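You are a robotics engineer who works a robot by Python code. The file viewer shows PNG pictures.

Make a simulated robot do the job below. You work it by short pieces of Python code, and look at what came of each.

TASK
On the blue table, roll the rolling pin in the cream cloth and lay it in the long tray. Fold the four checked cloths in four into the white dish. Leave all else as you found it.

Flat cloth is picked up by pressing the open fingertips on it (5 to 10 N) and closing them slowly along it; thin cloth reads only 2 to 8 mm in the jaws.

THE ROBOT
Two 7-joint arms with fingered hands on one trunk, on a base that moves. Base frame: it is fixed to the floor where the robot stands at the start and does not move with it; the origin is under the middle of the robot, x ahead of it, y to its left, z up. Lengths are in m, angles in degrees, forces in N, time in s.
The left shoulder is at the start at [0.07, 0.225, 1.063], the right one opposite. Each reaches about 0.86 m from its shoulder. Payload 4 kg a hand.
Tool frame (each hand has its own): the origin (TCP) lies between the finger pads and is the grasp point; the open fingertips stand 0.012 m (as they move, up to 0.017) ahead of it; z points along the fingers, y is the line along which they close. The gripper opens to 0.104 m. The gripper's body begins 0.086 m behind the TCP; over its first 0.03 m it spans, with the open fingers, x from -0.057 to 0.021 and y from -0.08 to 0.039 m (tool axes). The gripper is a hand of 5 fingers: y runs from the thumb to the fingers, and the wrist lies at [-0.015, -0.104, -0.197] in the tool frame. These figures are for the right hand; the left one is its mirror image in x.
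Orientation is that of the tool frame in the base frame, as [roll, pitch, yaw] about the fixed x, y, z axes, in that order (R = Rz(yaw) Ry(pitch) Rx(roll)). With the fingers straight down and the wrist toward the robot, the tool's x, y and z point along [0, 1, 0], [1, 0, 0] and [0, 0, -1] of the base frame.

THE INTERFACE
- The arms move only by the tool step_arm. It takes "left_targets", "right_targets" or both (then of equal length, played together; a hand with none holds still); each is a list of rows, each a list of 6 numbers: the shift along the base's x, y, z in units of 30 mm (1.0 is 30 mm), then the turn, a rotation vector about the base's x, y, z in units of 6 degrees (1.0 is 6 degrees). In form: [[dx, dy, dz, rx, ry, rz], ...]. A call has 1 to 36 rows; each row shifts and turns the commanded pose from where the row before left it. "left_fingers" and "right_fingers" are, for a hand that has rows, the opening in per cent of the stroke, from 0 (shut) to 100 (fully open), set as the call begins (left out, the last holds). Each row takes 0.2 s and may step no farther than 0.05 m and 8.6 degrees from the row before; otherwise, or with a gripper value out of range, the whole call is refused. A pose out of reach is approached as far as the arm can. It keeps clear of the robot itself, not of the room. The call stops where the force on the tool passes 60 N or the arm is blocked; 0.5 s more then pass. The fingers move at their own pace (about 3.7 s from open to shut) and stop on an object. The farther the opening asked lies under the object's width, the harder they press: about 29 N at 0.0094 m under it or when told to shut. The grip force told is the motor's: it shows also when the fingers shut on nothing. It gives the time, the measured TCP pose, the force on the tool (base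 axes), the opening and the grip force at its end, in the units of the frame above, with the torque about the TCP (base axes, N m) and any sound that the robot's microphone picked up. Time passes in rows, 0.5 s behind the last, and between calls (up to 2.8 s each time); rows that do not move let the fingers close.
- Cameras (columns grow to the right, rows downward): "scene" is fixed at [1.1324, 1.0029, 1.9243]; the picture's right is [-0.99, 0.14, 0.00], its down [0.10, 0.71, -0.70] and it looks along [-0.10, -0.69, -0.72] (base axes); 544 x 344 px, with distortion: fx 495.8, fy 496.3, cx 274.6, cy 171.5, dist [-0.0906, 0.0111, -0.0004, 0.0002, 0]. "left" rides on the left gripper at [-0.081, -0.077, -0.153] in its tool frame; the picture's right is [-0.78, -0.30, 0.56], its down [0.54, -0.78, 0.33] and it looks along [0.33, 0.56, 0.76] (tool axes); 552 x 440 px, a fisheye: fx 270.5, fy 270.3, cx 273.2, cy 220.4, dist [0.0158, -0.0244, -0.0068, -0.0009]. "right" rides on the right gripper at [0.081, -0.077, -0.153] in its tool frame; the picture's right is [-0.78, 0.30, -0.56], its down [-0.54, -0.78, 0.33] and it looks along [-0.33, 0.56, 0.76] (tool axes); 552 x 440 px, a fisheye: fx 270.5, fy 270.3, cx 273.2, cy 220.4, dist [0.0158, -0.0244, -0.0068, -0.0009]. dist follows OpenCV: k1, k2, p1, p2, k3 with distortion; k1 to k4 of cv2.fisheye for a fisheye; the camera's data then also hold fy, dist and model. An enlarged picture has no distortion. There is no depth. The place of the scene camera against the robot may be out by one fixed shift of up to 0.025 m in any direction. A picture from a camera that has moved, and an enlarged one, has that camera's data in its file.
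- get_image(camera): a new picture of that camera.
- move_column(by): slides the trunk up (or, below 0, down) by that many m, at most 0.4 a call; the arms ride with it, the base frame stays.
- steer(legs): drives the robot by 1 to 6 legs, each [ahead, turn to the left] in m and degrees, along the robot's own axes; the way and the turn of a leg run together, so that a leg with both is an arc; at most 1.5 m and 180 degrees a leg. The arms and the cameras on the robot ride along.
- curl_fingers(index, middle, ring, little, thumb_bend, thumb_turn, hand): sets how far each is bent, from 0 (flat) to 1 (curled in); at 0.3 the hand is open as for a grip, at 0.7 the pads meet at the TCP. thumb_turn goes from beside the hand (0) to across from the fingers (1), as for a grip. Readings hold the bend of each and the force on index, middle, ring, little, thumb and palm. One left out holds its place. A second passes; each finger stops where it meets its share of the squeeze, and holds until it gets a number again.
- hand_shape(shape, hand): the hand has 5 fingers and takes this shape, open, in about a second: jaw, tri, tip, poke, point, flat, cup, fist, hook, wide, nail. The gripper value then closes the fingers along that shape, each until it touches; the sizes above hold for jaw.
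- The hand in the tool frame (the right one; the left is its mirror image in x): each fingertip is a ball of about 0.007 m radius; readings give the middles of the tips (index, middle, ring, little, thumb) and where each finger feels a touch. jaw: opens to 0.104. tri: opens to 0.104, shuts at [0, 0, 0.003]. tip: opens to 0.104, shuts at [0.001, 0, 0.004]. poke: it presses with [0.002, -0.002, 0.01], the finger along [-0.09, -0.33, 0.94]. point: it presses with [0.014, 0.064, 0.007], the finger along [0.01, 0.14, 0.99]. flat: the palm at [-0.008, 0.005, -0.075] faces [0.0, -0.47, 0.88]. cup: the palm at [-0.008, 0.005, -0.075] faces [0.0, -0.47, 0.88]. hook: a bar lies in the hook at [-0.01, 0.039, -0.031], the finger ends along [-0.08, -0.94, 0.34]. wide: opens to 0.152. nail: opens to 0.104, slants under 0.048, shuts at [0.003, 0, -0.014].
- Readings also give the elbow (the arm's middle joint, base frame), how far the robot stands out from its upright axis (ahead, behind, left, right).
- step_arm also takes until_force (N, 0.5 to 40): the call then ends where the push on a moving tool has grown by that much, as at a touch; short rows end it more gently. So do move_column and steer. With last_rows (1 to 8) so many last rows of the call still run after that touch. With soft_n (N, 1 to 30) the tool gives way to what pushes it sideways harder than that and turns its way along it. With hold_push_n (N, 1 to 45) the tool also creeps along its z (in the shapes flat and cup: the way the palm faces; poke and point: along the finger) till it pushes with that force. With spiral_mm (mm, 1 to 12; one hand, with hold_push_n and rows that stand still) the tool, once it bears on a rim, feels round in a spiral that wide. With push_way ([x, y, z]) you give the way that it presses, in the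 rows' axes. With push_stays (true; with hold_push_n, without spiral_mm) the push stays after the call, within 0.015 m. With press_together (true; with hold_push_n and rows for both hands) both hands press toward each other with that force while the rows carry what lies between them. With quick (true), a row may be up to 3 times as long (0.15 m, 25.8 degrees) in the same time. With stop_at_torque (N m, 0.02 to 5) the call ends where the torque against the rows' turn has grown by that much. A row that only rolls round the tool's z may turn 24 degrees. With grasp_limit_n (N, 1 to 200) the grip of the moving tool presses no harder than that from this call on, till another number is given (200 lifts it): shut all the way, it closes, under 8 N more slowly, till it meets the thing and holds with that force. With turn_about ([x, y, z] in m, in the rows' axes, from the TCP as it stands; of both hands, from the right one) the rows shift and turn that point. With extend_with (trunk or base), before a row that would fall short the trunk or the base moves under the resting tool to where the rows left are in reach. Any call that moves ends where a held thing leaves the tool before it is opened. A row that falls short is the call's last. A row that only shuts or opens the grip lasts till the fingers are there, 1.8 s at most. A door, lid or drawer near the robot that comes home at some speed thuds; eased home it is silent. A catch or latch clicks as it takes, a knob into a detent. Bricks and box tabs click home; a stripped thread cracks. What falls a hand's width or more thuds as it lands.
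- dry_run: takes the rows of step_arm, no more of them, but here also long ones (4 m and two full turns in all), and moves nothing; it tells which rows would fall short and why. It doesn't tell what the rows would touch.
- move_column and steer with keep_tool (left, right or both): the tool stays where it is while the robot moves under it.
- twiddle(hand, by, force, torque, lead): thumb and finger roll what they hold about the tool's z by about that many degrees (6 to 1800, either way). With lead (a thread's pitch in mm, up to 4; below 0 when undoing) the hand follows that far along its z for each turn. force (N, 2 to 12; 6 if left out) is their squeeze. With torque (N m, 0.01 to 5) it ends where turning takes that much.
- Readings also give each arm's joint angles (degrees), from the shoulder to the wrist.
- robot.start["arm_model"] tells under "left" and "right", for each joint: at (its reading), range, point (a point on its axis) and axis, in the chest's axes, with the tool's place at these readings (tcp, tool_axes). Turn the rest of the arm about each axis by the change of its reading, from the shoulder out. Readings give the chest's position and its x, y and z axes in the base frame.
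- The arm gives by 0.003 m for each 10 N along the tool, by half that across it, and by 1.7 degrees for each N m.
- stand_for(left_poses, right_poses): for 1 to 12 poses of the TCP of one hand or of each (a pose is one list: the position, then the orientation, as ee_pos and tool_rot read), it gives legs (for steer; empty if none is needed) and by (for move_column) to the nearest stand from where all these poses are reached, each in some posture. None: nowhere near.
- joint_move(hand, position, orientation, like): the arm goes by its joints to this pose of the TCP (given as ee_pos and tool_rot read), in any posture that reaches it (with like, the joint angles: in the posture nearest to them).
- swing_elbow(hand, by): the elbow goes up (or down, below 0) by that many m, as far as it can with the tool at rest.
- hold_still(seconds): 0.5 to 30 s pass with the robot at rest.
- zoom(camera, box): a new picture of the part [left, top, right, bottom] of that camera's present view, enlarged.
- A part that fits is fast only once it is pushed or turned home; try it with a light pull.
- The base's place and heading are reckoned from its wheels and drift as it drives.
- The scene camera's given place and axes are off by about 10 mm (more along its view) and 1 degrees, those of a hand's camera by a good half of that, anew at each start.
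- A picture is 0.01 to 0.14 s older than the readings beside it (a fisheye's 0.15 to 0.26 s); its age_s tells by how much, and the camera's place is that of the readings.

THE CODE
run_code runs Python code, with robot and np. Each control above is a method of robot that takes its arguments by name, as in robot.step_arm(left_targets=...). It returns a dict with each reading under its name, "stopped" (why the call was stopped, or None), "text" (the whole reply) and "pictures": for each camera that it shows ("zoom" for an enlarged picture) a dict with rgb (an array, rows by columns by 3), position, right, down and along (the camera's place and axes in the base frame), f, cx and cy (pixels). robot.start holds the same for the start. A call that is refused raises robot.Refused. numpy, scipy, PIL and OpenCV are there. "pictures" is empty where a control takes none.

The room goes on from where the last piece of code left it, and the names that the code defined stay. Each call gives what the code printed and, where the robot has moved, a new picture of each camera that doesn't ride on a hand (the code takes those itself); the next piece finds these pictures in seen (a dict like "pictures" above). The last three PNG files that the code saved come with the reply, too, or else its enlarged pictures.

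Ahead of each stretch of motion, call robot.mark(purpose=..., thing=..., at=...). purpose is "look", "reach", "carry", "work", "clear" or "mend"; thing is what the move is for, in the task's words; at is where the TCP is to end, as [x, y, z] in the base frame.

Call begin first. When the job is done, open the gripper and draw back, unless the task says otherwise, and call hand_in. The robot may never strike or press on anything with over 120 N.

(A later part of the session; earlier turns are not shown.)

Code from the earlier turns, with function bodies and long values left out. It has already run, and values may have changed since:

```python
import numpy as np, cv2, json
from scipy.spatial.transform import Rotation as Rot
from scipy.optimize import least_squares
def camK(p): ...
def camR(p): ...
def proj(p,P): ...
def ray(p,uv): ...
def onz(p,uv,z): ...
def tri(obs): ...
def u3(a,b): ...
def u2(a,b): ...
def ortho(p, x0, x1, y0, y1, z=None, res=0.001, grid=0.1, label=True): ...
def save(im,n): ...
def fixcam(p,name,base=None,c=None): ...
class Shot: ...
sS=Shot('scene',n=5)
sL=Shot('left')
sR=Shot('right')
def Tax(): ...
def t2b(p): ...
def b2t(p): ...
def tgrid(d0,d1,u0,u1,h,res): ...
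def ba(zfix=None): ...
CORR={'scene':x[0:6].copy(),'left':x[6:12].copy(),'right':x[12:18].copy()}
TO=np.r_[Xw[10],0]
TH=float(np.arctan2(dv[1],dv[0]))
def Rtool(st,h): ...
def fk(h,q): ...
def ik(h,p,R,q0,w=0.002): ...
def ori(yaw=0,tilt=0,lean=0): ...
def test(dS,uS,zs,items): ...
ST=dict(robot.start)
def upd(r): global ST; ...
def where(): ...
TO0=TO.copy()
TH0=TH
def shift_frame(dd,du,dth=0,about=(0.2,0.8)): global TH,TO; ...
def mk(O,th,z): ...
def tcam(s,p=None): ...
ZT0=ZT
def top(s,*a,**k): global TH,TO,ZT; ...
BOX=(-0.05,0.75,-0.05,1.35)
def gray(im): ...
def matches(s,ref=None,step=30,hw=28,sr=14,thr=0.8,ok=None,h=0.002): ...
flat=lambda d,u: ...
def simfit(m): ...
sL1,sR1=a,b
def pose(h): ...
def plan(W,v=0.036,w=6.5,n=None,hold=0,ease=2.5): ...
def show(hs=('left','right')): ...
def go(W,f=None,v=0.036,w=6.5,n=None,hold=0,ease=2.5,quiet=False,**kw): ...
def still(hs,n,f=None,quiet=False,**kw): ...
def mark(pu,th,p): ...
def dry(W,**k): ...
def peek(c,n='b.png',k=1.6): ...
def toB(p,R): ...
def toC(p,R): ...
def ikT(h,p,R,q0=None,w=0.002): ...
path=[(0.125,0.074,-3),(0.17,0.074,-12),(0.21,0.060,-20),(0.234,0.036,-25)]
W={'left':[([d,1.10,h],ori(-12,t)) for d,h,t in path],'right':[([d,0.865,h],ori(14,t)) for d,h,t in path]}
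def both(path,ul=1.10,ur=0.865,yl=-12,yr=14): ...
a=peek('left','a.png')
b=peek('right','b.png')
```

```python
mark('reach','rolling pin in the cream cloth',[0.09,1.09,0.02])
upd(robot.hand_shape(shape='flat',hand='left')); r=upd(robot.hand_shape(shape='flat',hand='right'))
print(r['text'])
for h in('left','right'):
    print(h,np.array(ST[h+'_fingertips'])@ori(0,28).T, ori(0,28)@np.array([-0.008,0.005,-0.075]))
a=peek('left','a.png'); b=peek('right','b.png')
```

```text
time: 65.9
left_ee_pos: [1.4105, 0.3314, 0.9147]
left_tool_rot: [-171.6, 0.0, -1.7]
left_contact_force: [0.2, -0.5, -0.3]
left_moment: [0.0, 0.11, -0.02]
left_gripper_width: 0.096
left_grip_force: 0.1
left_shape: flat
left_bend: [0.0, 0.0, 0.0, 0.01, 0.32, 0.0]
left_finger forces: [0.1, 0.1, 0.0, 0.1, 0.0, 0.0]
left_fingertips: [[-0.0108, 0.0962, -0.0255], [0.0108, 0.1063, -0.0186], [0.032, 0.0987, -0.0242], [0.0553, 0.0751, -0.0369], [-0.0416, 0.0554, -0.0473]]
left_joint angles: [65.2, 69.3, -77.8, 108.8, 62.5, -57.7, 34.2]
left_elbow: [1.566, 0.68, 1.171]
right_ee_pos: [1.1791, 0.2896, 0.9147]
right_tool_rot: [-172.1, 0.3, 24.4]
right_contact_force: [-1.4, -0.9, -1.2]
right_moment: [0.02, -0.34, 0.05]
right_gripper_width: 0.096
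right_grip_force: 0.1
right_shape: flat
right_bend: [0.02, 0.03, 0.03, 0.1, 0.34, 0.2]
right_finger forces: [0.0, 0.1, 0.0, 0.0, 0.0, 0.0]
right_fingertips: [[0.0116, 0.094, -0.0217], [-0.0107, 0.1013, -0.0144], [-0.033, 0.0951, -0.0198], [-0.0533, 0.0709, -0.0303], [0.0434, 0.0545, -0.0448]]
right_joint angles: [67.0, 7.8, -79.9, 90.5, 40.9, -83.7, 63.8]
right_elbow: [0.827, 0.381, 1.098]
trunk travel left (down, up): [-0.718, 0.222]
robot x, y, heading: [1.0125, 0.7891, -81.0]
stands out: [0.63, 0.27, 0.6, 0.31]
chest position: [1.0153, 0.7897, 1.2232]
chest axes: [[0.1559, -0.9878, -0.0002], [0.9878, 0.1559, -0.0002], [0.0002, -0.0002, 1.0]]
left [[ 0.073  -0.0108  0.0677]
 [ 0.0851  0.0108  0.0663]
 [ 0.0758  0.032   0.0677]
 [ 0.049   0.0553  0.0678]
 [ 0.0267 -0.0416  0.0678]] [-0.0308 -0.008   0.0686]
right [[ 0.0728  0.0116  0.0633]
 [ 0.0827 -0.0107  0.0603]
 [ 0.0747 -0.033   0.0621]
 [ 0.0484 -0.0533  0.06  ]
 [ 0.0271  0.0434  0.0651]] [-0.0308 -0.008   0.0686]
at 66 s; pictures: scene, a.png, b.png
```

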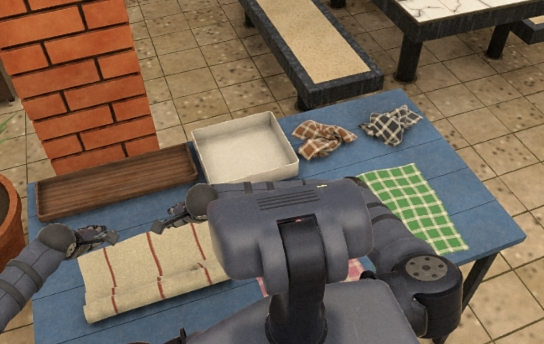

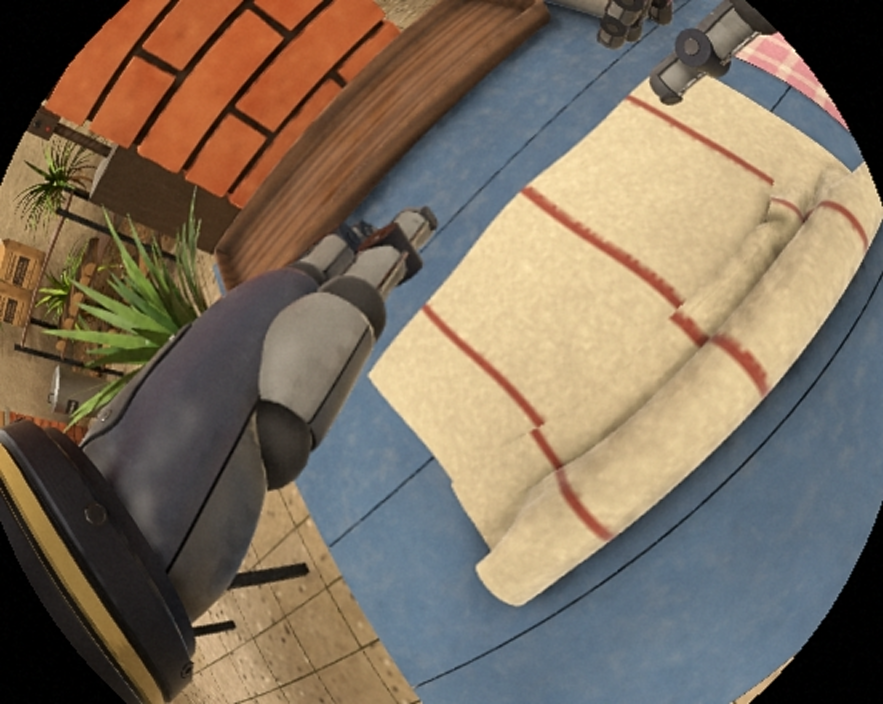

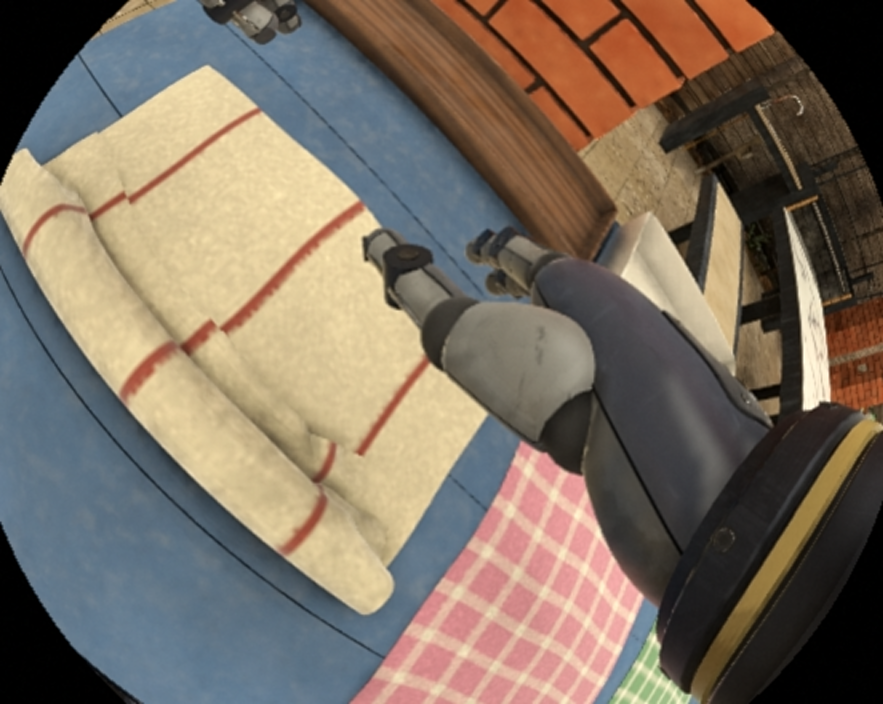

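```python
# observations of table-plane points (map coordinates of the first fit) in later hand shots
def obs_from(s,m,h=0.002):
    c=s.cam(); out=[]
    for d,u,d2,u2_ in m:
        v=camR(c)@(t2b([d2,u2_,h])-c['position']); out.append((d,u,v/np.linalg.norm(v)))
    return out
def sray(d,u,h=0.002):
    A,O=mk(TO0,TH0,ZT0); c=sS.cam(); v=camR(c)@(A@np.array([d,u,h])+O-c['position']); return v/np.linalg.norm(v)
views=[]
pk=lambda d,u:0.03<d<0.385 and u<0.75
for s_,ok in((sL1,flat),(sR1,flat),(b,pk)):
    m=matches(s_,ok=ok,step=40); print(s_.name,len(m),simfit(m) if len(m)>3 else '')
    if len(m)>3: views.append((s_,1,[(sray(d,u),v) for d,u,v in obs_from(s_,m)]))
keep=(TO,TH); TO,TH=TO0,TH0
for s_ in(sL,sR):
    m=matches(s_,ok=flat,step=40); print(s_.name,len(m),simfit(m)); views.append((s_,0,[(sray(d,u),v) for d,u,v in obs_from(s_,m)]))
TO,TH=keep
A1,O1=mk(TO,TH,0); A0,O0=mk(TO0,TH0,0)
ZN=0.801
def f(x):
    C={'scene':x[0:6],'left':x[6:12],'right':x[12:18]}; r=[]
    sc=fixcam(sS.base,'scene',c=C['scene']); Rm=Rot.from_euler('z',x[20]).as_matrix()
    for s_,stn,ob in views:
        V=np.array([o[0] for o in ob])@camR(sc); P=sc['position']+V*((ZN+0.0015-sc['position'][2])/V[:,2])[:,None]
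        if stn: P=(((P-O0)@A0-[0.2,0.7,0])@Rm.T+[0.2+x[18],0.7+x[19],0])@A1.T+O1
        c=fixcam(s_.base,s_.name,c=C[s_.name]); w=(P-c['position'])@camR(c).T; w/=np.linalg.norm(w,axis=1)[:,None]
        r+=list(((w-np.array([o[1] for o in ob]))/0.003).ravel())
    r+=list(x[0:3]/0.017)+list(x[3:6]/np.radians(1.0))
    for k in(6,12): r+=list(x[k:k+3]/0.0035)+list(x[k+3:k+6]/np.radians(0.4))
    return np.array(r)
s2=least_squares(f,np.r_[CORR['scene'],CORR['left'],CORR['right'],0,0,0],loss='soft_l1'); print(s2.cost,len(s2.fun)); print(s2.x[:6],s2.x[6:12],s2.x[12:18],s2.x[18:]); print(np.sqrt(np.diag(np.linalg.inv(s2.jac.T@s2.jac))))
```

```text
left 70 {'n': 70, 'c': (np.float64(0.217), np.float64(0.645)), 'd': (np.float64(0.0003), np.float64(-0.0013)), 'rot': np.float64(0.0), 'scale': np.float64(1.0011), 'rms': 0.0005}
right 116 {'n': 116, 'c': (np.float64(0.196), np.float64(0.497)), 'd': (np.float64(-0.0004), np.float64(0.0012)), 'rot': np.float64(-0.02), 'scale': np.float64(0.9971), 'rms': 0.0004}
right 25 {'n': 25, 'c': (np.float64(0.247), np.float64(0.626)), 'd': (np.float64(-0.0041), np.float64(0.0039)), 'rot': np.float64(0.02), 'scale': np.float64(0.991), 'rms': 0.0004}
left 71 {'n': 68, 'c': (np.float64(0.267), np.float64(0.504)), 'd': (np.float64(0.0006), np.float64(-0.0006)), 'rot': np.float64(0.04), 'scale': np.float64(0.9999), 'rms': 0.0008}
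right 52 {'n': 51, 'c': (np.float64(0.287), np.float64(0.399)), 'd': (np.float64(0.0015), np.float64(-0.0009)), 'rot': np.float64(0.06), 'scale': np.float64(0.9954), 'rms': 0.0007}
24.708827708282165 1020
[ 0.0139  0.0004  0.0119 -0.0301 -0.0153 -0.0028] [-0.0024 -0.001   0.0049 -0.0086  0.0012 -0.0057] [ 0.0051  0.0041  0.0039  0.0023  0.0064 -0.0051] [ 0.0044 -0.0039  0.0004]
[0.0063 0.0046 0.0053 0.0021 0.0029 0.0023 0.0033 0.0031 0.0018 0.0024 0.0016 0.0026 0.0028 0.0036 0.0013 0.0023 0.002  0.0021 0.0063 0.0054 0.0013]
at 66 s; pictures: none, as the robot has not moved
```

```python
G=np.array([(d,u) for d in(0.05,0.35,0.65) for u in(0.1,0.65,1.2)]); xx=s2.x
sc=fixcam(sS.base,'scene',c=xx[:6]); V=np.array([sray(d,u) for d,u in G])@camR(sc); P0=sc['position']+V*((ZN+0.0015-sc['position'][2])/V[:,2])[:,None]
P1=(((P0-O0)@A0-[0.2,0.7,0])@Rot.from_euler('z',xx[20]).as_matrix().T+[0.2+xx[18],0.7+xx[19],0])@A1.T+O1
def fitframe(G,P):
    a=G[:,0]+1j*G[:,1]; b=P[:,0]+1j*P[:,1]; s=((b-b.mean())*np.conj(a-a.mean())).sum(); sc_=abs(s)/(abs(a-a.mean())**2).sum(); s/=abs(s); o=b.mean()-s*a.mean()
    print('scale',sc_); return np.array([o.real,o.imag,0]),float(np.angle(s)+np.pi/2)
TO0,TH0=fitframe(G,P0); TO,TH=fitframe(G,P1); ZT=ZT0=ZN
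CORR={'scene':xx[0:6].copy(),'left':xx[6:12].copy(),'right':xx[12:18].copy()}
REF=top(sS,*BOX,h=0.0015,grid=0)
for s_,ok in((sL1,flat),(sR1,flat),(b,pk)): print(simfit(matches(s_,ok=ok,step=40,h=0.0015)))
print(where()); show()
save(np.vstack([top(a,0.0,0.45,0.7,1.3,h=0.023,res=0.0008),top(b,0.0,0.45,0.7,1.3,h=0.023,res=0.0008)]),'c.png')
W=both([(0.17,0.06,18),(0.122,0.02,28),(0.12,-0.008,28)],ul=1.07,ur=0.89,yl=-10,yr=12); dry(W)
```

```text
scale 1.0030230298190428
scale 1.003023029819043
{'n': 69, 'c': (np.float64(0.221), np.float64(0.625)), 'd': (np.float64(-0.0002), np.float64(0.0002)), 'rot': np.float64(-0.06), 'scale': np.float64(0.9995), 'rms': 0.0005}
{'n': 116, 'c': (np.float64(0.196), np.float64(0.497)), 'd': (np.float64(-0.0003), np.float64(0.0003)), 'rot': np.float64(0.06), 'scale': np.float64(1.0006), 'rms': 0.0004}
{'n': 25, 'c': (np.float64(0.247), np.float64(0.626)), 'd': (np.float64(-0.0003), np.float64(0.0001)), 'rot': np.float64(0.07), 'scale': np.float64(0.9994), 'rms': 0.0005}
(np.float64(-0.2827564152274944), np.float64(0.7951172053924889), np.float64(-1.6737542344167906))
left p [0.2407 1.1015 0.1137] yaw/tilt/lean [-12.4  -8.4   0. ] w 0.096 gf 0.1 F [ 0.5  0.1 -0.3] ff [0.1, 0.1, 0.0, 0.1, 0.0, 0.0] q [ 65  69 -78 109  62 -58  34]
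right p [0.239  0.8663 0.1137] yaw/tilt/lean [13.7 -7.9 -0.3] w 0.096 gf 0.1 F [ 0.6 -1.5 -1.2] ff [0.0, 0.1, 0.0, 0.0, 0.0, 0.0] q [ 67   8 -80  90  41 -84  64]
t 65.9 chest z 1.2232
every row is in reach
at 66 s; pictures: scene, c.png
```

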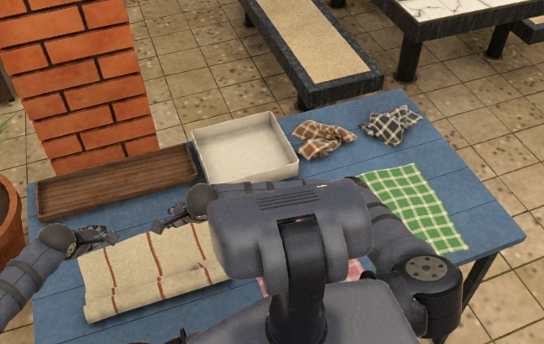

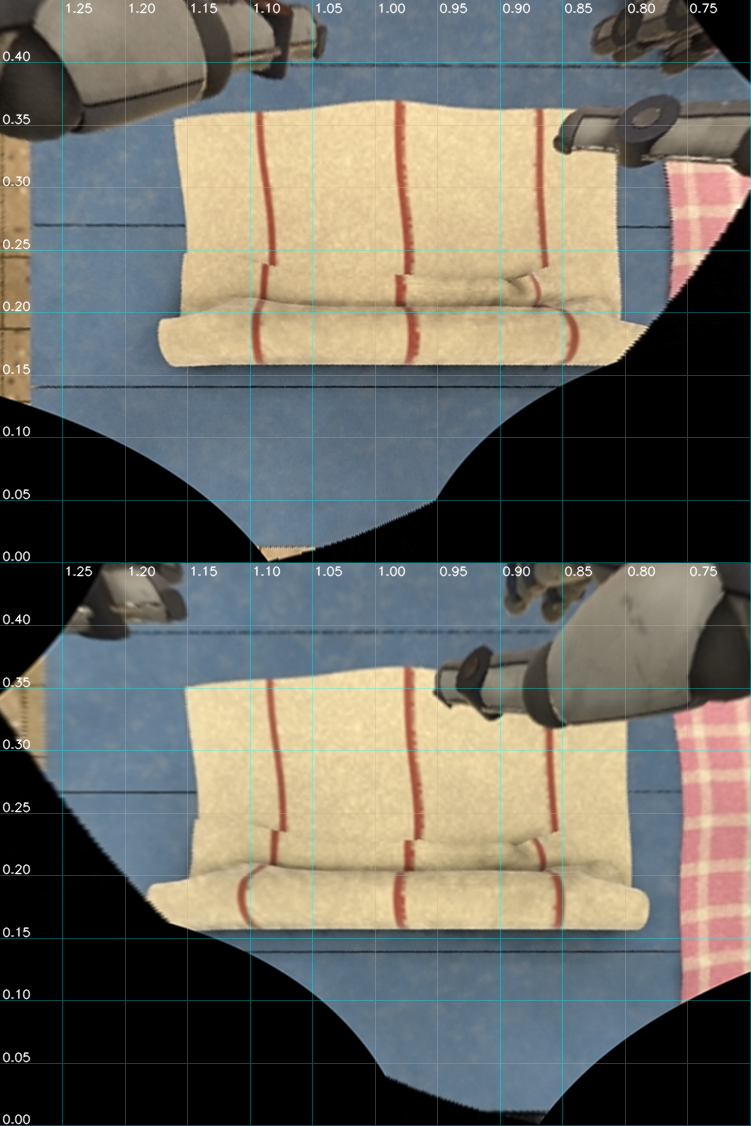

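```python
def bothT(path,ul,ur,yl,yr): return both(path,ul,ur,yl,yr)
go(both([(0.17,0.06,18),(0.125,0.015,28),(0.122,-0.008,28)],1.07,0.89,-10,12),v=0.025)
still(['left','right'],5,hold_push_n=7)
a=peek('left','a.png'); b=peek('right','b.png')
```

```text
["left joints allow a turn about the tool's z of: [50.0, -140.0]", "right joints allow a turn about the tool's z of: [60.0, -120.0]"]
left p [ 0.1216  1.07   -0.0076] yaw/tilt/lean [-10.2  28.4  -0.2] w 0.096 gf 0.1 F [-1.4 -0.2  1.6] ff [0.1, 0.0, 0.0, 0.0, 0.1, 0.0] q [ 22  74 -87 120 -54 -51 120]
right p [ 0.1228  0.8897 -0.0087] yaw/tilt/lean [12.3 28.   0. ] w 0.0 gf 0.0 F [-1.3 -0.5  0.3] ff [0.0, 0.1, 0.1, 0.1, 0.1, 0.1] q [  47    7 -111  101  -23  -89  102]
t 68.6 chest z 1.223
["left joints allow a turn about the tool's z of: [50.0, -140.0]", "right joints allow a turn about the tool's z of: [60.0, -120.0]"]
left p [ 0.1221  1.0699 -0.0151] yaw/tilt/lean [-10.2  28.4  -0.2] w 0.096 gf 0.1 F [-1.7  0.9  1. ] ff [0.0, 0.0, 0.0, 0.0, 0.0, 0.1] q [ 22  73 -87 119 -55 -51 121]
right p [ 0.1224  0.8901 -0.0217] yaw/tilt/lean [12.3 28.1  0. ] w 0.0 gf 0.1 F [-1.1 -2.3  1.5] ff [0.0, 0.0, 0.1, 0.1, 0.0, 0.0] q [  46    7 -111   99  -24  -87  103]
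t 70.1 chest z 1.2231
at 70 s; pictures: scene, a.png, b.png
```

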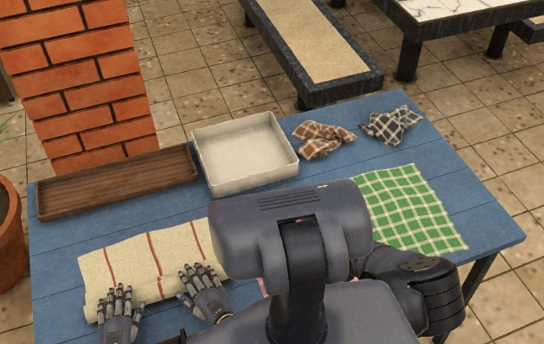

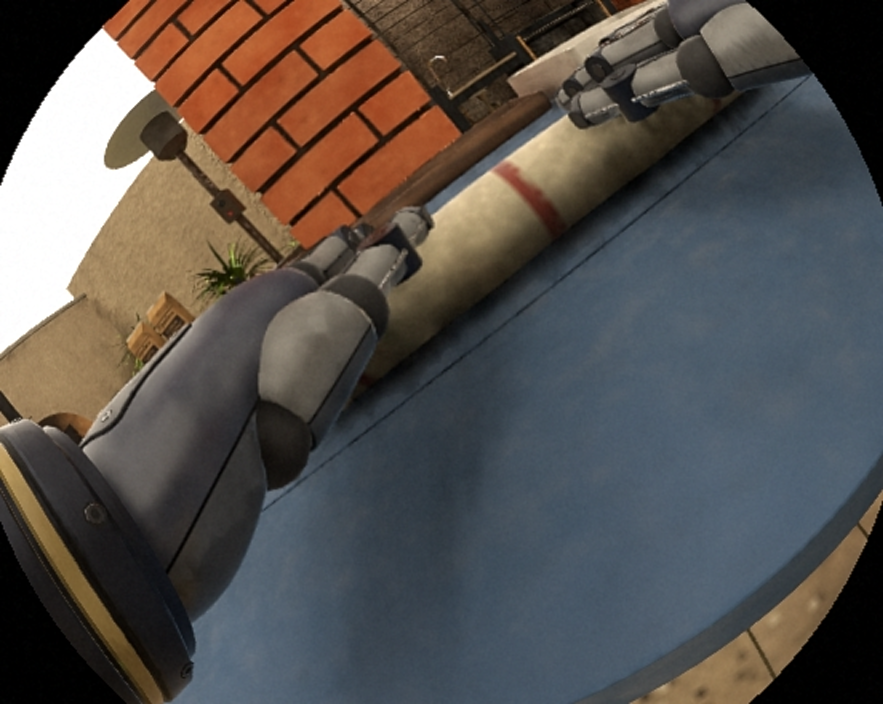

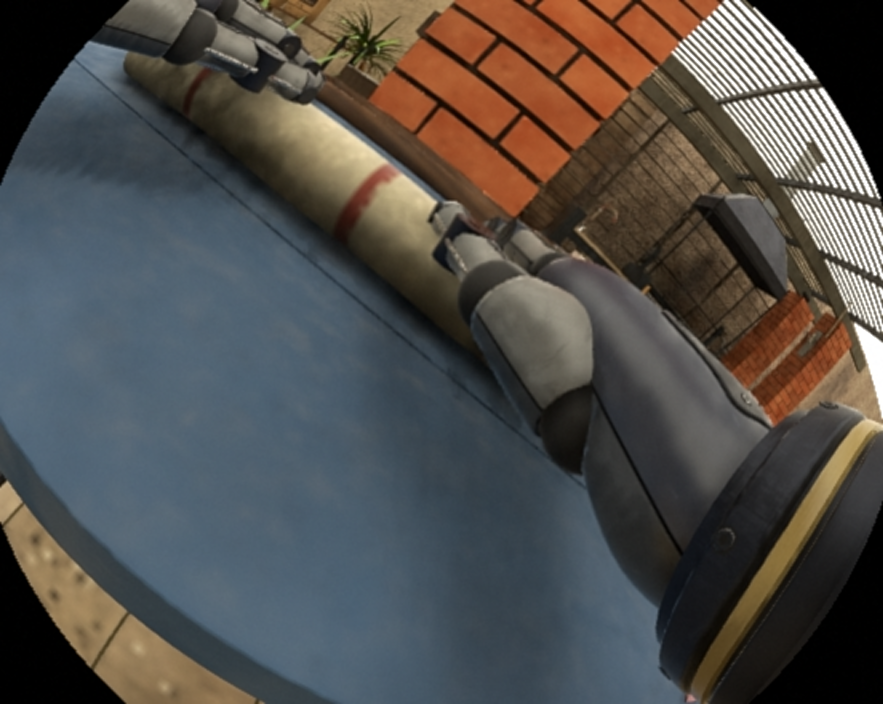

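```python
def tips(h):
    p,R=pose(h); return np.array(ST[h+'_fingertips'])@R.T+p
print(tips('left'),tips('right'))
pl,Rl=pose('left'); pr,Rr=pose('right')
go({'left':[(pl-[0,0,0.005],Rl)],'right':[(pr,Rr)]},n=2,hold=3,hold_push_n=7)
print(tips('left'),tips('right'))
a=peek('left','a.png'); b=peek('right','b.png')
```

```text
[[0.1916 1.0466 0.0531]
 [0.2074 1.0656 0.0518]
 [0.202  1.0882 0.053 ]
 [0.1798 1.1159 0.0529]
 [0.1418 1.0253 0.0538]] [[0.1916 0.9176 0.0459]
 [0.2069 0.8975 0.0461]
 [0.2022 0.8737 0.0444]
 [0.183  0.846  0.0466]
 [0.1404 0.9346 0.0461]]
["left joints allow a turn about the tool's z of: [50.0, -150.0]", "right joints allow a turn about the tool's z of: [60.0, -120.0]"]
left p [ 0.1218  1.0702 -0.021 ] yaw/tilt/lean [-10.3  28.9   0.1] w 0.0 gf 0.1 F [-0.9  1.4  5.6] ff [0.3, 0.0, 0.0, 0.0, 0.1, 0.0] q [ 21  72 -87 118 -56 -51 122]
right p [ 0.1232  0.8906 -0.023 ] yaw/tilt/lean [12.3 28.9 -0.1] w 0.0 gf 0.1 F [ 0.1 -2.4  8.5] ff [0.0, 0.1, 0.0, 0.0, 0.1, 0.0] q [  46    6 -112   98  -25  -87  103]
t 71.6 chest z 1.2231
[[0.1905 1.045  0.0486]
 [0.2064 1.0658 0.0467]
 [0.201  1.0883 0.0479]
 [0.1803 1.1153 0.0481]
 [0.1408 1.0254 0.0479]] [[0.1914 0.9171 0.0463]
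 [0.2067 0.8977 0.046 ]
 [0.2021 0.8739 0.0442]
 [0.184  0.8474 0.0473]
 [0.1403 0.9349 0.0451]]
at 72 s; pictures: scene, a.png, b.png
```

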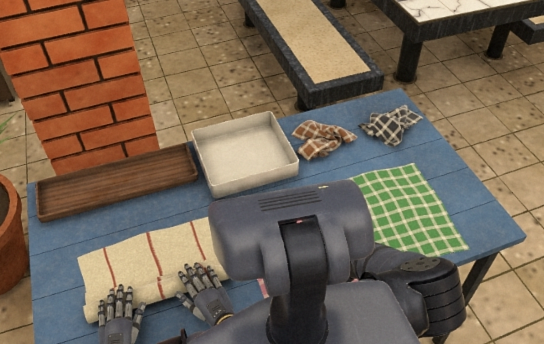

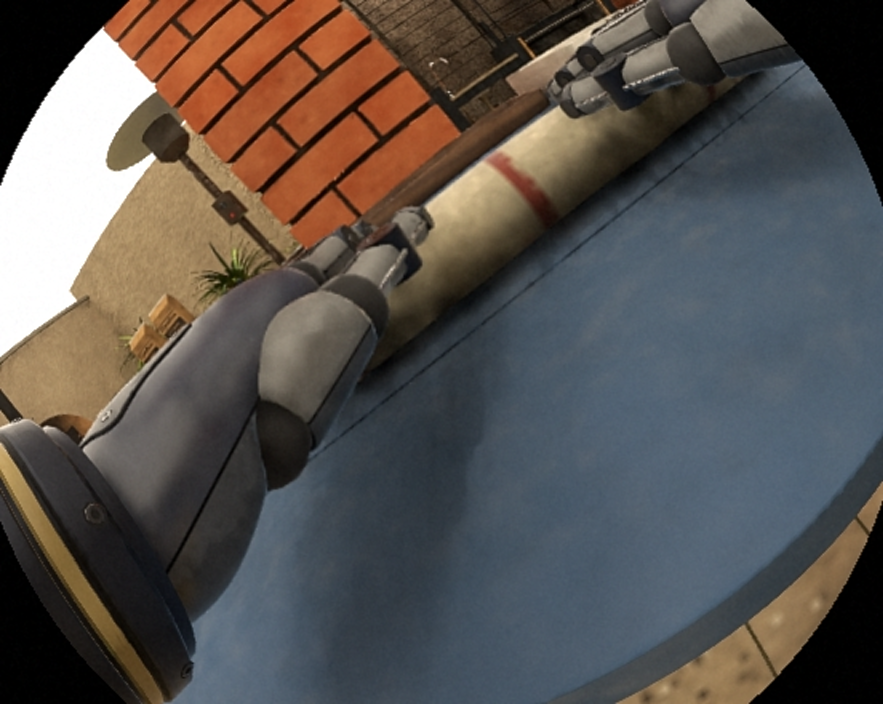

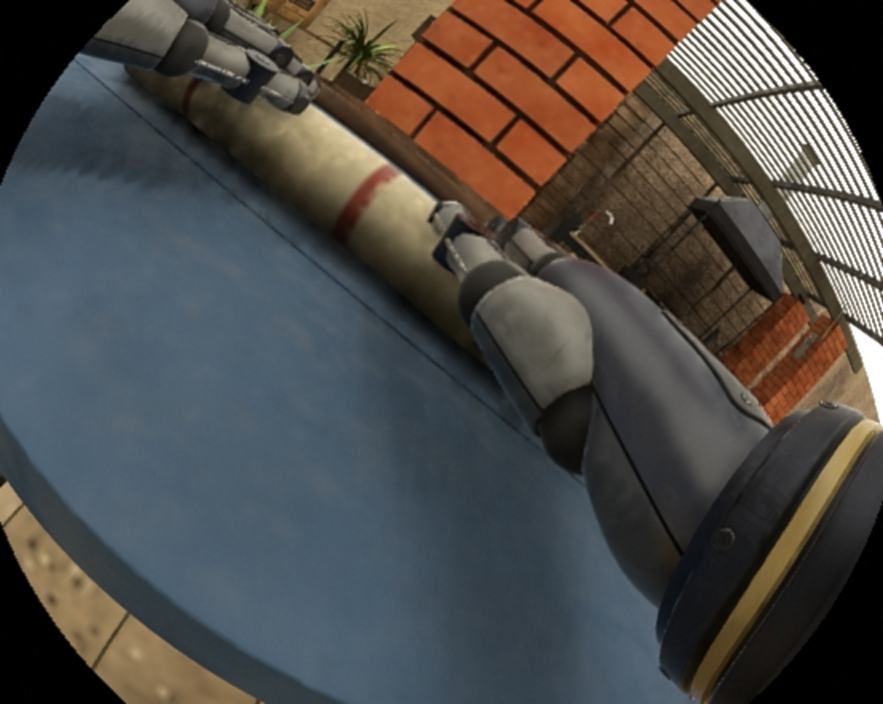

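```python
mark('work','rolling pin in the cream cloth',[0.32,1.07,-0.02])
def rollby(dd,N=6,v=0.012):
    pl,Rl=pose('left'); pr,Rr=pose('right')
    return go({'left':[(pl+[dd,0,0],ori(-10,28))],'right':[(pr+[dd,0,0],ori(12,28))]},v=v,ease=1.5,hold_push_n=N)
rollby(0.10)
a=peek('left','a.png'); b=peek('right','b.png')
z=robot.zoom(camera='scene',box=[60,190,260,330])['pictures']['zoom']; save(cv2.resize(z['rgb'],None,fx=2,fy=2,interpolation=cv2.INTER_CUBIC),'c.png')
```

```text
["left joints allow a turn about the tool's z of: [30.0, -160.0]", "right joints allow a turn about the tool's z of: [60.0, -160.0]"]
left p [ 0.2216  1.0676 -0.0176] yaw/tilt/lean [-9.2 28.  -1.1] w 0.0 gf 0.2 F [-1.7 -1.4  9.3] ff [0.0, 0.0, 0.0, 0.0, 0.7, 0.0] q [ 30  65 -81 107 -42 -39 115]
right p [ 0.2207  0.891  -0.0193] yaw/tilt/lean [11.8 27.8  1. ] w 0.096 gf 0.1 F [-1.9 -2.3  8.6] ff [0.0, 0.1, 0.0, 0.0, 0.6, 0.1] q [  50    7 -104   87  -19  -72  101]
t 74.5 chest z 1.2231
at 75 s; pictures: scene, a.png, b.png, c.png
```

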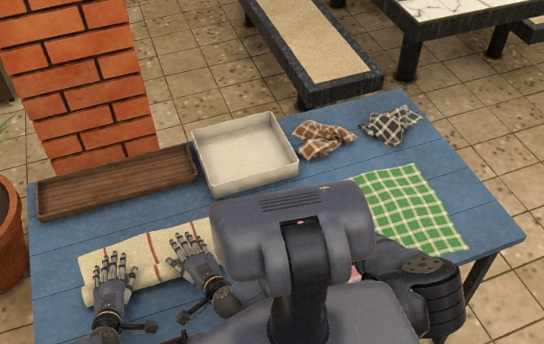

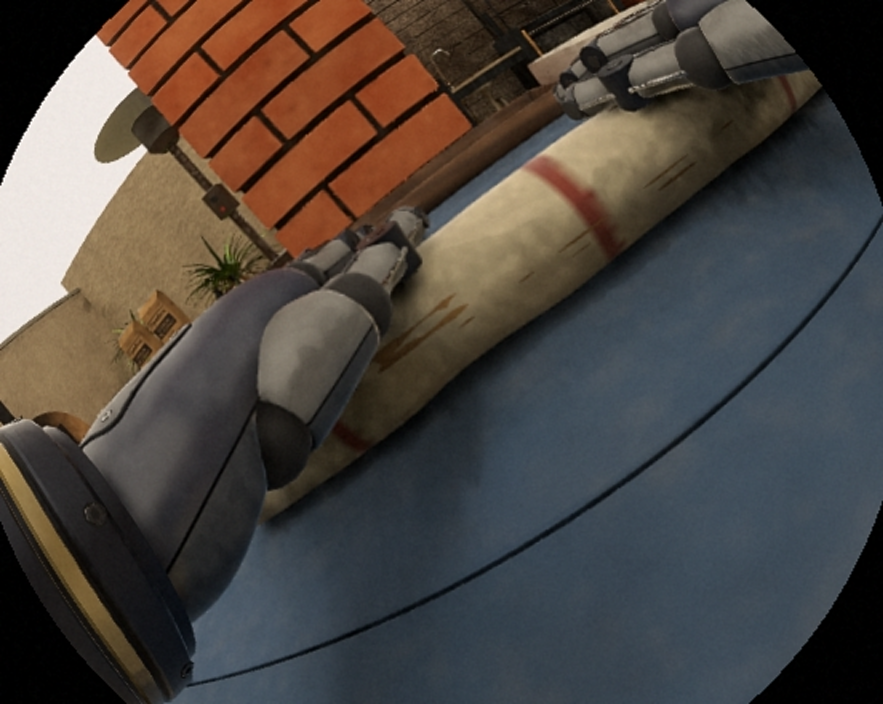

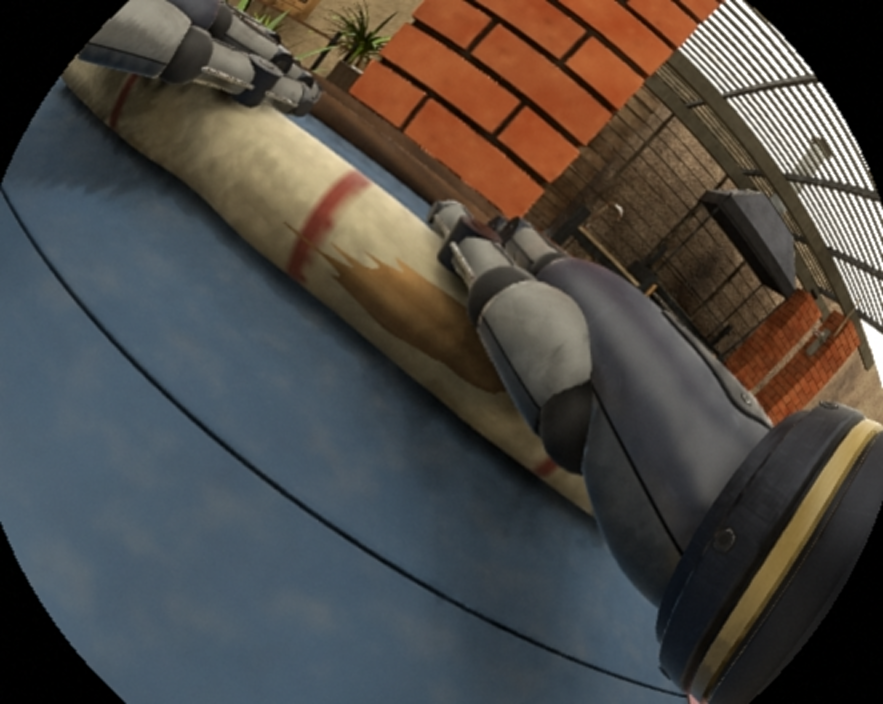

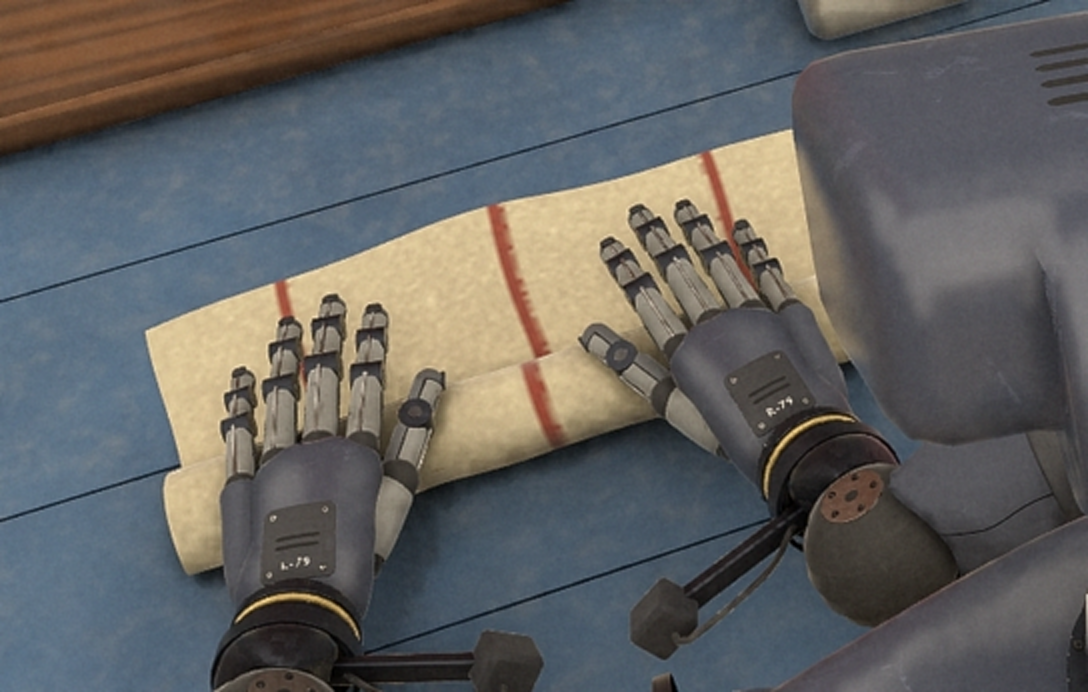

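```python
rollby(0.085,N=5)
a=peek('left','a.png')
pl,_=pose('left'); pr,_=pose('right'); d0=pl[0]
go(both([(d0-0.004,0.012,28),(d0-0.06,0.018,28),(0.215,0.0,28)],1.07,0.89,-10,12),v=0.02)
b=peek('right','b.png')
sc_=Shot('scene',n=1,box=(60,170,260,320))
save(top(sc_,0.1,0.55,0.7,1.3,h=0.024,res=0.0006),'c.png')
```

```text
["left joints allow a turn about the tool's z of: [300.0, -270.0]", "right joints allow a turn about the tool's z of: [50.0, -140.0]"]
left p [ 0.3063  1.0698 -0.0152] yaw/tilt/lean [-10.1  27.5   0.5] w 0.0 gf 0.1 F [-0.3 -0.1  6.1] ff [0.1, 0.0, 0.1, 0.0, 0.3, 0.1] q [ 39  58 -79  94 -31 -30 105]
right p [ 0.3059  0.8912 -0.0167] yaw/tilt/lean [11.9 27.3 -0.2] w 0.096 gf 0.0 F [-1.1 -1.7  6.2] ff [0.0, 0.0, 0.0, 0.1, 0.0, 0.1] q [ 54   3 -99  72 -14 -59  98]
t 78.6 chest z 1.223
["left joints allow a turn about the tool's z of: [290.0, -150.0]", "right joints allow a turn about the tool's z of: [60.0, -160.0]"]
left p [ 0.2151  1.0704 -0.0034] yaw/tilt/lean [-10.1  27.9   0.5] w 0.0 gf 0.1 F [ 0.6 -0.   0.8] ff [0.1, 0.1, 0.1, 0.0, 0.0, 0.1] q [ 30  68 -80 111 -40 -40 111]
right p [ 0.2159  0.8886 -0.0041] yaw/tilt/lean [11.9 27.9 -0.5] w 0.096 gf 0.0 F [-0.1 -1.1 -0.3] ff [0.0, 0.1, 0.0, 0.0, 0.0, 0.0] q [  50    8 -102   91  -19  -75   98]
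t 80.9 chest z 1.2231
at 81 s; pictures: scene, a.png, b.png, c.png
```

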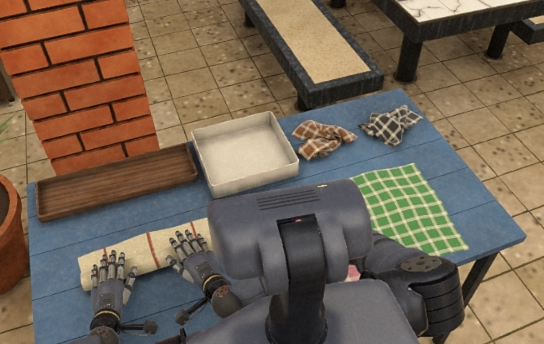

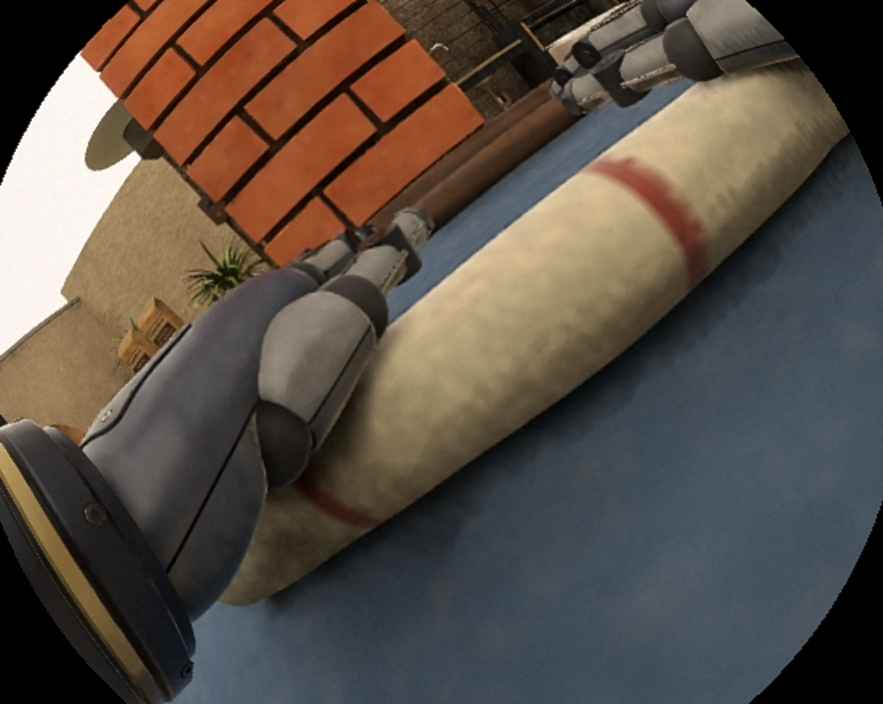

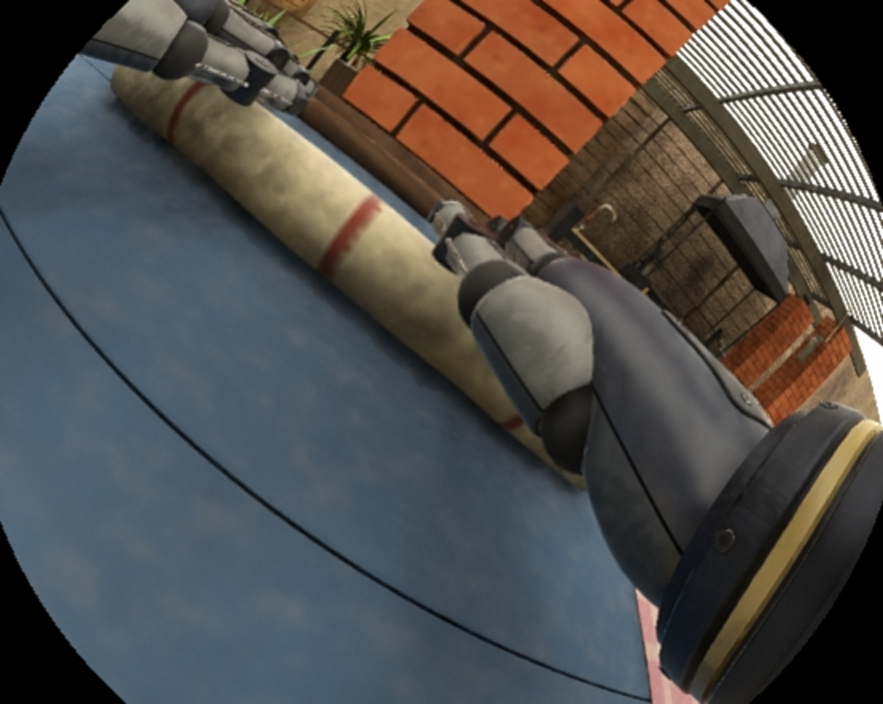

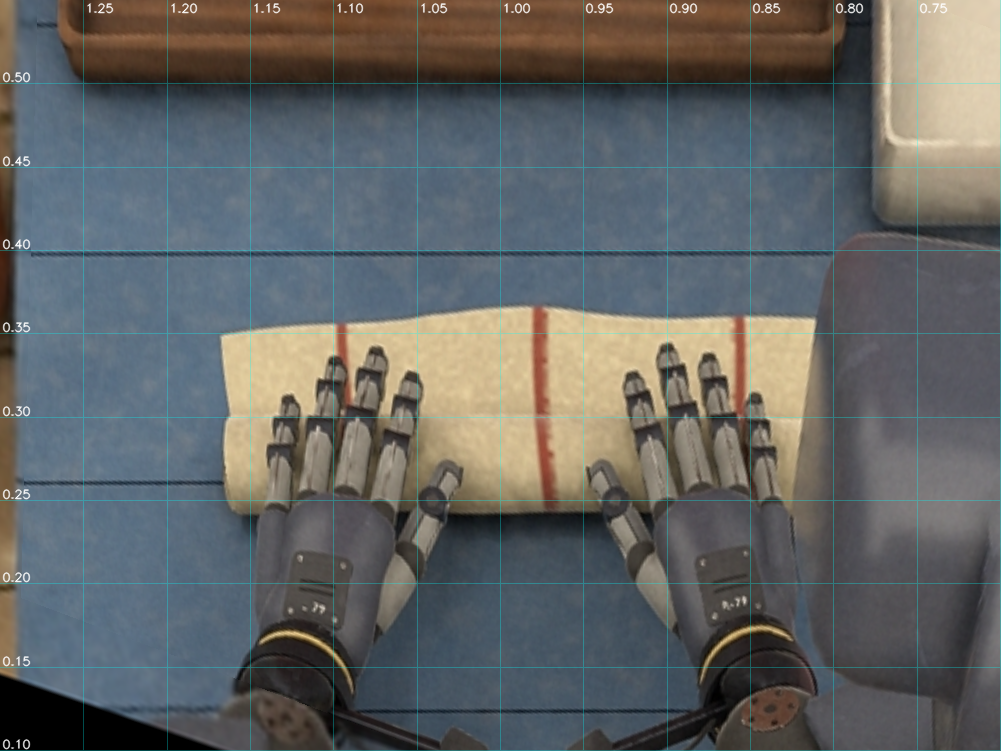

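```python
mark('work','rolling pin in the cream cloth',[0.40,1.07,-0.015])
go(both([(0.213,-0.0185,28)],1.07,0.89,-10,12),n=3,hold=2,hold_push_n=5,quiet=True); show()
rollby(0.19,N=5)
pl,_=pose('left'); d0=pl[0]
sc_=Shot('scene',n=1,box=(60,160,260,310))
save(top(sc_,0.1,0.55,0.7,1.3,h=0.024,res=0.0006),'c.png')
a=peek('left','a.png')
```

```text
["left joints allow a turn about the tool's z of: [30.0, -160.0]", "right joints allow a turn about the tool's z of: [60.0, -160.0]"]
left p [ 0.2129  1.0694 -0.0181] yaw/tilt/lean [-10.4  27.9   0.1] w 0.0 gf 0.0 F [-0.5  0.7  2.3] ff [0.1, 0.0, 0.0, 0.0, 0.1, 0.1] q [ 28  66 -79 108 -43 -39 114]
right p [ 0.2137  0.8905 -0.0219] yaw/tilt/lean [12.2 28.6 -0.2] w 0.0 gf 0.0 F [ 1.1 -1.6  3.4] ff [0.0, 0.0, 0.0, 0.1, 0.1, 0.1] q [  48    7 -103   88  -22  -73  100]
t 82.4 chest z 1.2231
["left joints allow a turn about the tool's z of: [100.0, -170.0]", "right joints allow a turn about the tool's z of: [20.0, -70.0]"]
left p [ 0.4025  1.0686 -0.0129] yaw/tilt/lean [-9.3 28.1 -0.9] w 0.096 gf 0.1 F [ 0.1 -0.8  7.7] ff [0.0, 0.0, 0.0, 0.0, 0.3, 0.0] q [ 46  46 -77  72 -25 -18 102]
right p [ 0.4023  0.8911 -0.0149] yaw/tilt/lean [11.7 27.7  0.8] w 0.0 gf 0.0 F [-2.4  1.   8.1] ff [0.1, 0.0, 0.0, 0.0, 0.0, 0.0] q [ 55  -6 -92  45 -14 -39  96]
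t 86.5 chest z 1.2231
at 87 s; pictures: scene, c.png, a.png
```

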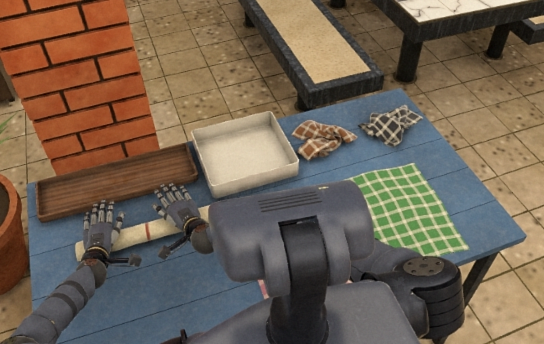

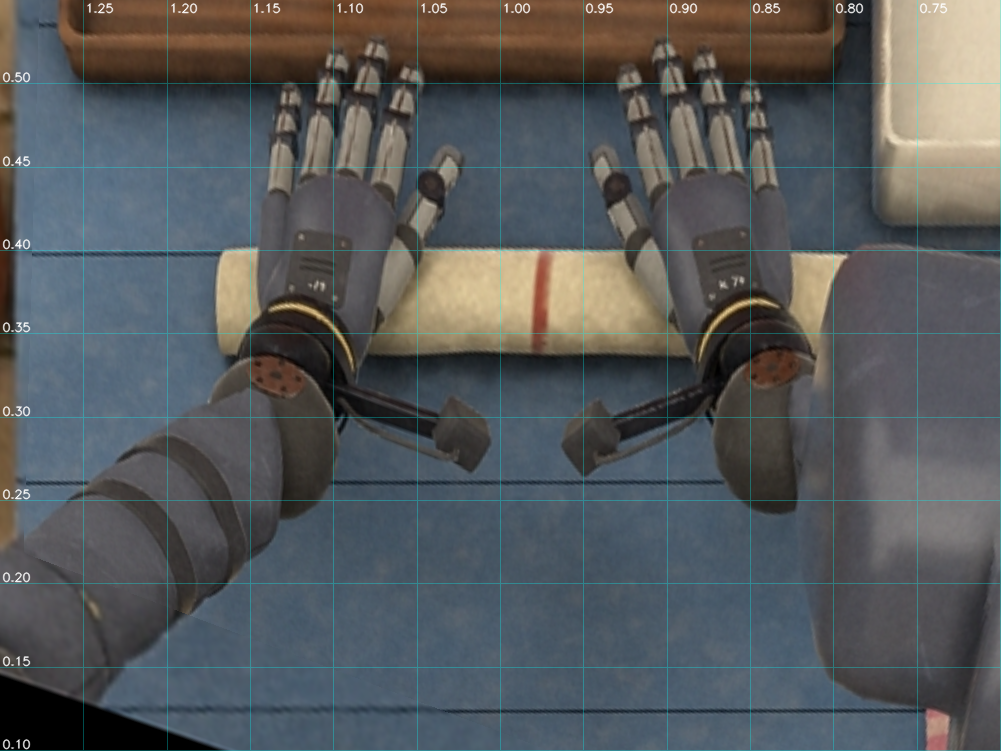

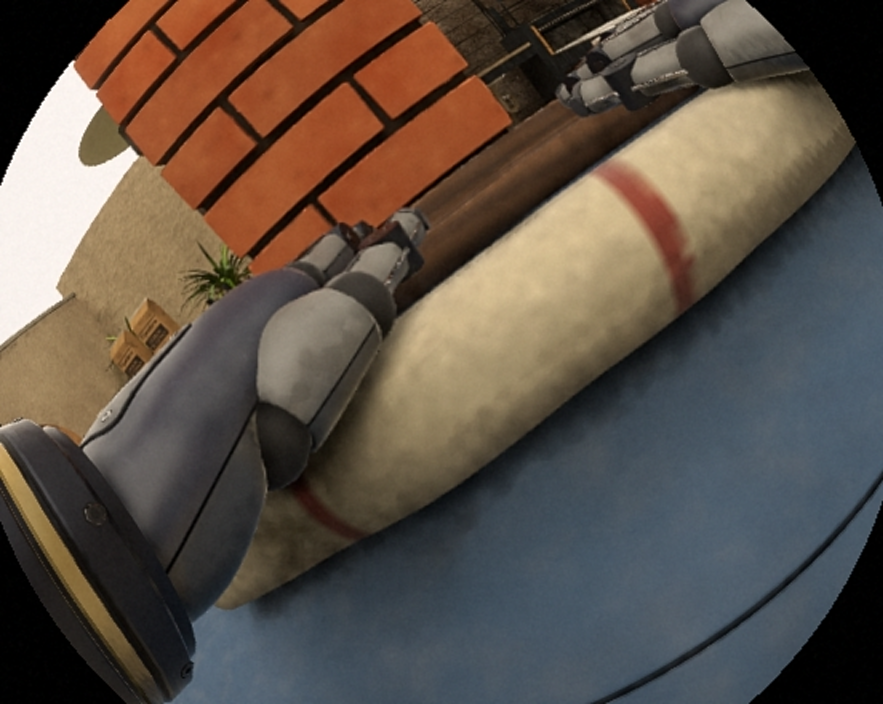

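```python
mark('clear','rolling pin in the cream cloth',[0.365,0.985,0.11])
go({'left':[([0.40,1.068,0.025],ori(-10,27)),([0.375,1.03,0.09],ori(-5,14)),([0.368,0.99,0.11],ori(0,6))],
    'right':[([0.40,0.89,0.025],ori(12,27)),([0.36,0.78,0.12],ori(10,14)),([0.30,0.56,0.16],ori(8,4))]},v=0.035)
upd(robot.hand_shape(shape='jaw',hand='left')); upd(robot.hand_shape(shape='jaw',hand='right'))
a=peek('left','a.png'); save(top(a,0.2,0.7,0.7,1.3,h=0.025,res=0.0006),'c.png')
for t in (10,20,28):
    dry({'left':[([0.37,0.98,0.025],ori(0,2)),([0.45,1.0,0.1],ori(0,t/2)),([0.62,1.03,0.07],ori(0,t)),([0.595,1.03,0.032],ori(0,t))]})
```

```text
["left joints allow a turn about the tool's z of: [30.0, -130.0]", "right joints allow a turn about the tool's z of: [140.0, -190.0]"]
left p [0.3687 0.9911 0.1051] yaw/tilt/lean [-0.7  6.1  0.4] w 0.096 gf 0.1 F [-0.9  1.3 -1.5] ff [0.1, 0.0, 0.0, 0.1, 0.0, 0.1] q [  82   44 -102   93   40  -52   73]
right p [0.3012 0.5589 0.1556] yaw/tilt/lean [ 8.2  3.9 -0.4] w 0.0 gf 0.1 F [-1.1 -0.2 -3.2] ff [0.0, 0.0, 0.1, 0.0, 0.0, 0.1] q [ 75  55 -84 106  48 -58  52]
t 90.4 chest z 1.2225
left hand would fall short: row 3, 4 (row 3: the arm is stretched; short by 0.077 m and 2.0 degrees; no clear posture reaches the last pose from here; it does with the base 0.1 m ahead and 0.0 to the left and the trunk moved by -0.15; with extend_with the robot looks for a place from which the rows are in reach)
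left hand would fall short: row 3, 4 (row 3: the arm is stretched; short by 0.059 m and 4.0 degrees; the last pose is in reach with the trunk moved by -0.15 m; with extend_with the robot looks for a place from which the rows are in reach)
left hand would fall short: row 3, 4 (row 3: the arm is stretched; short by 0.048 m and 4.0 degrees; the last pose is in reach with the trunk moved by -0.1 m; with extend_with the robot looks for a place from which the rows are in reach)
at 93 s; pictures: scene, a.png, c.png
```

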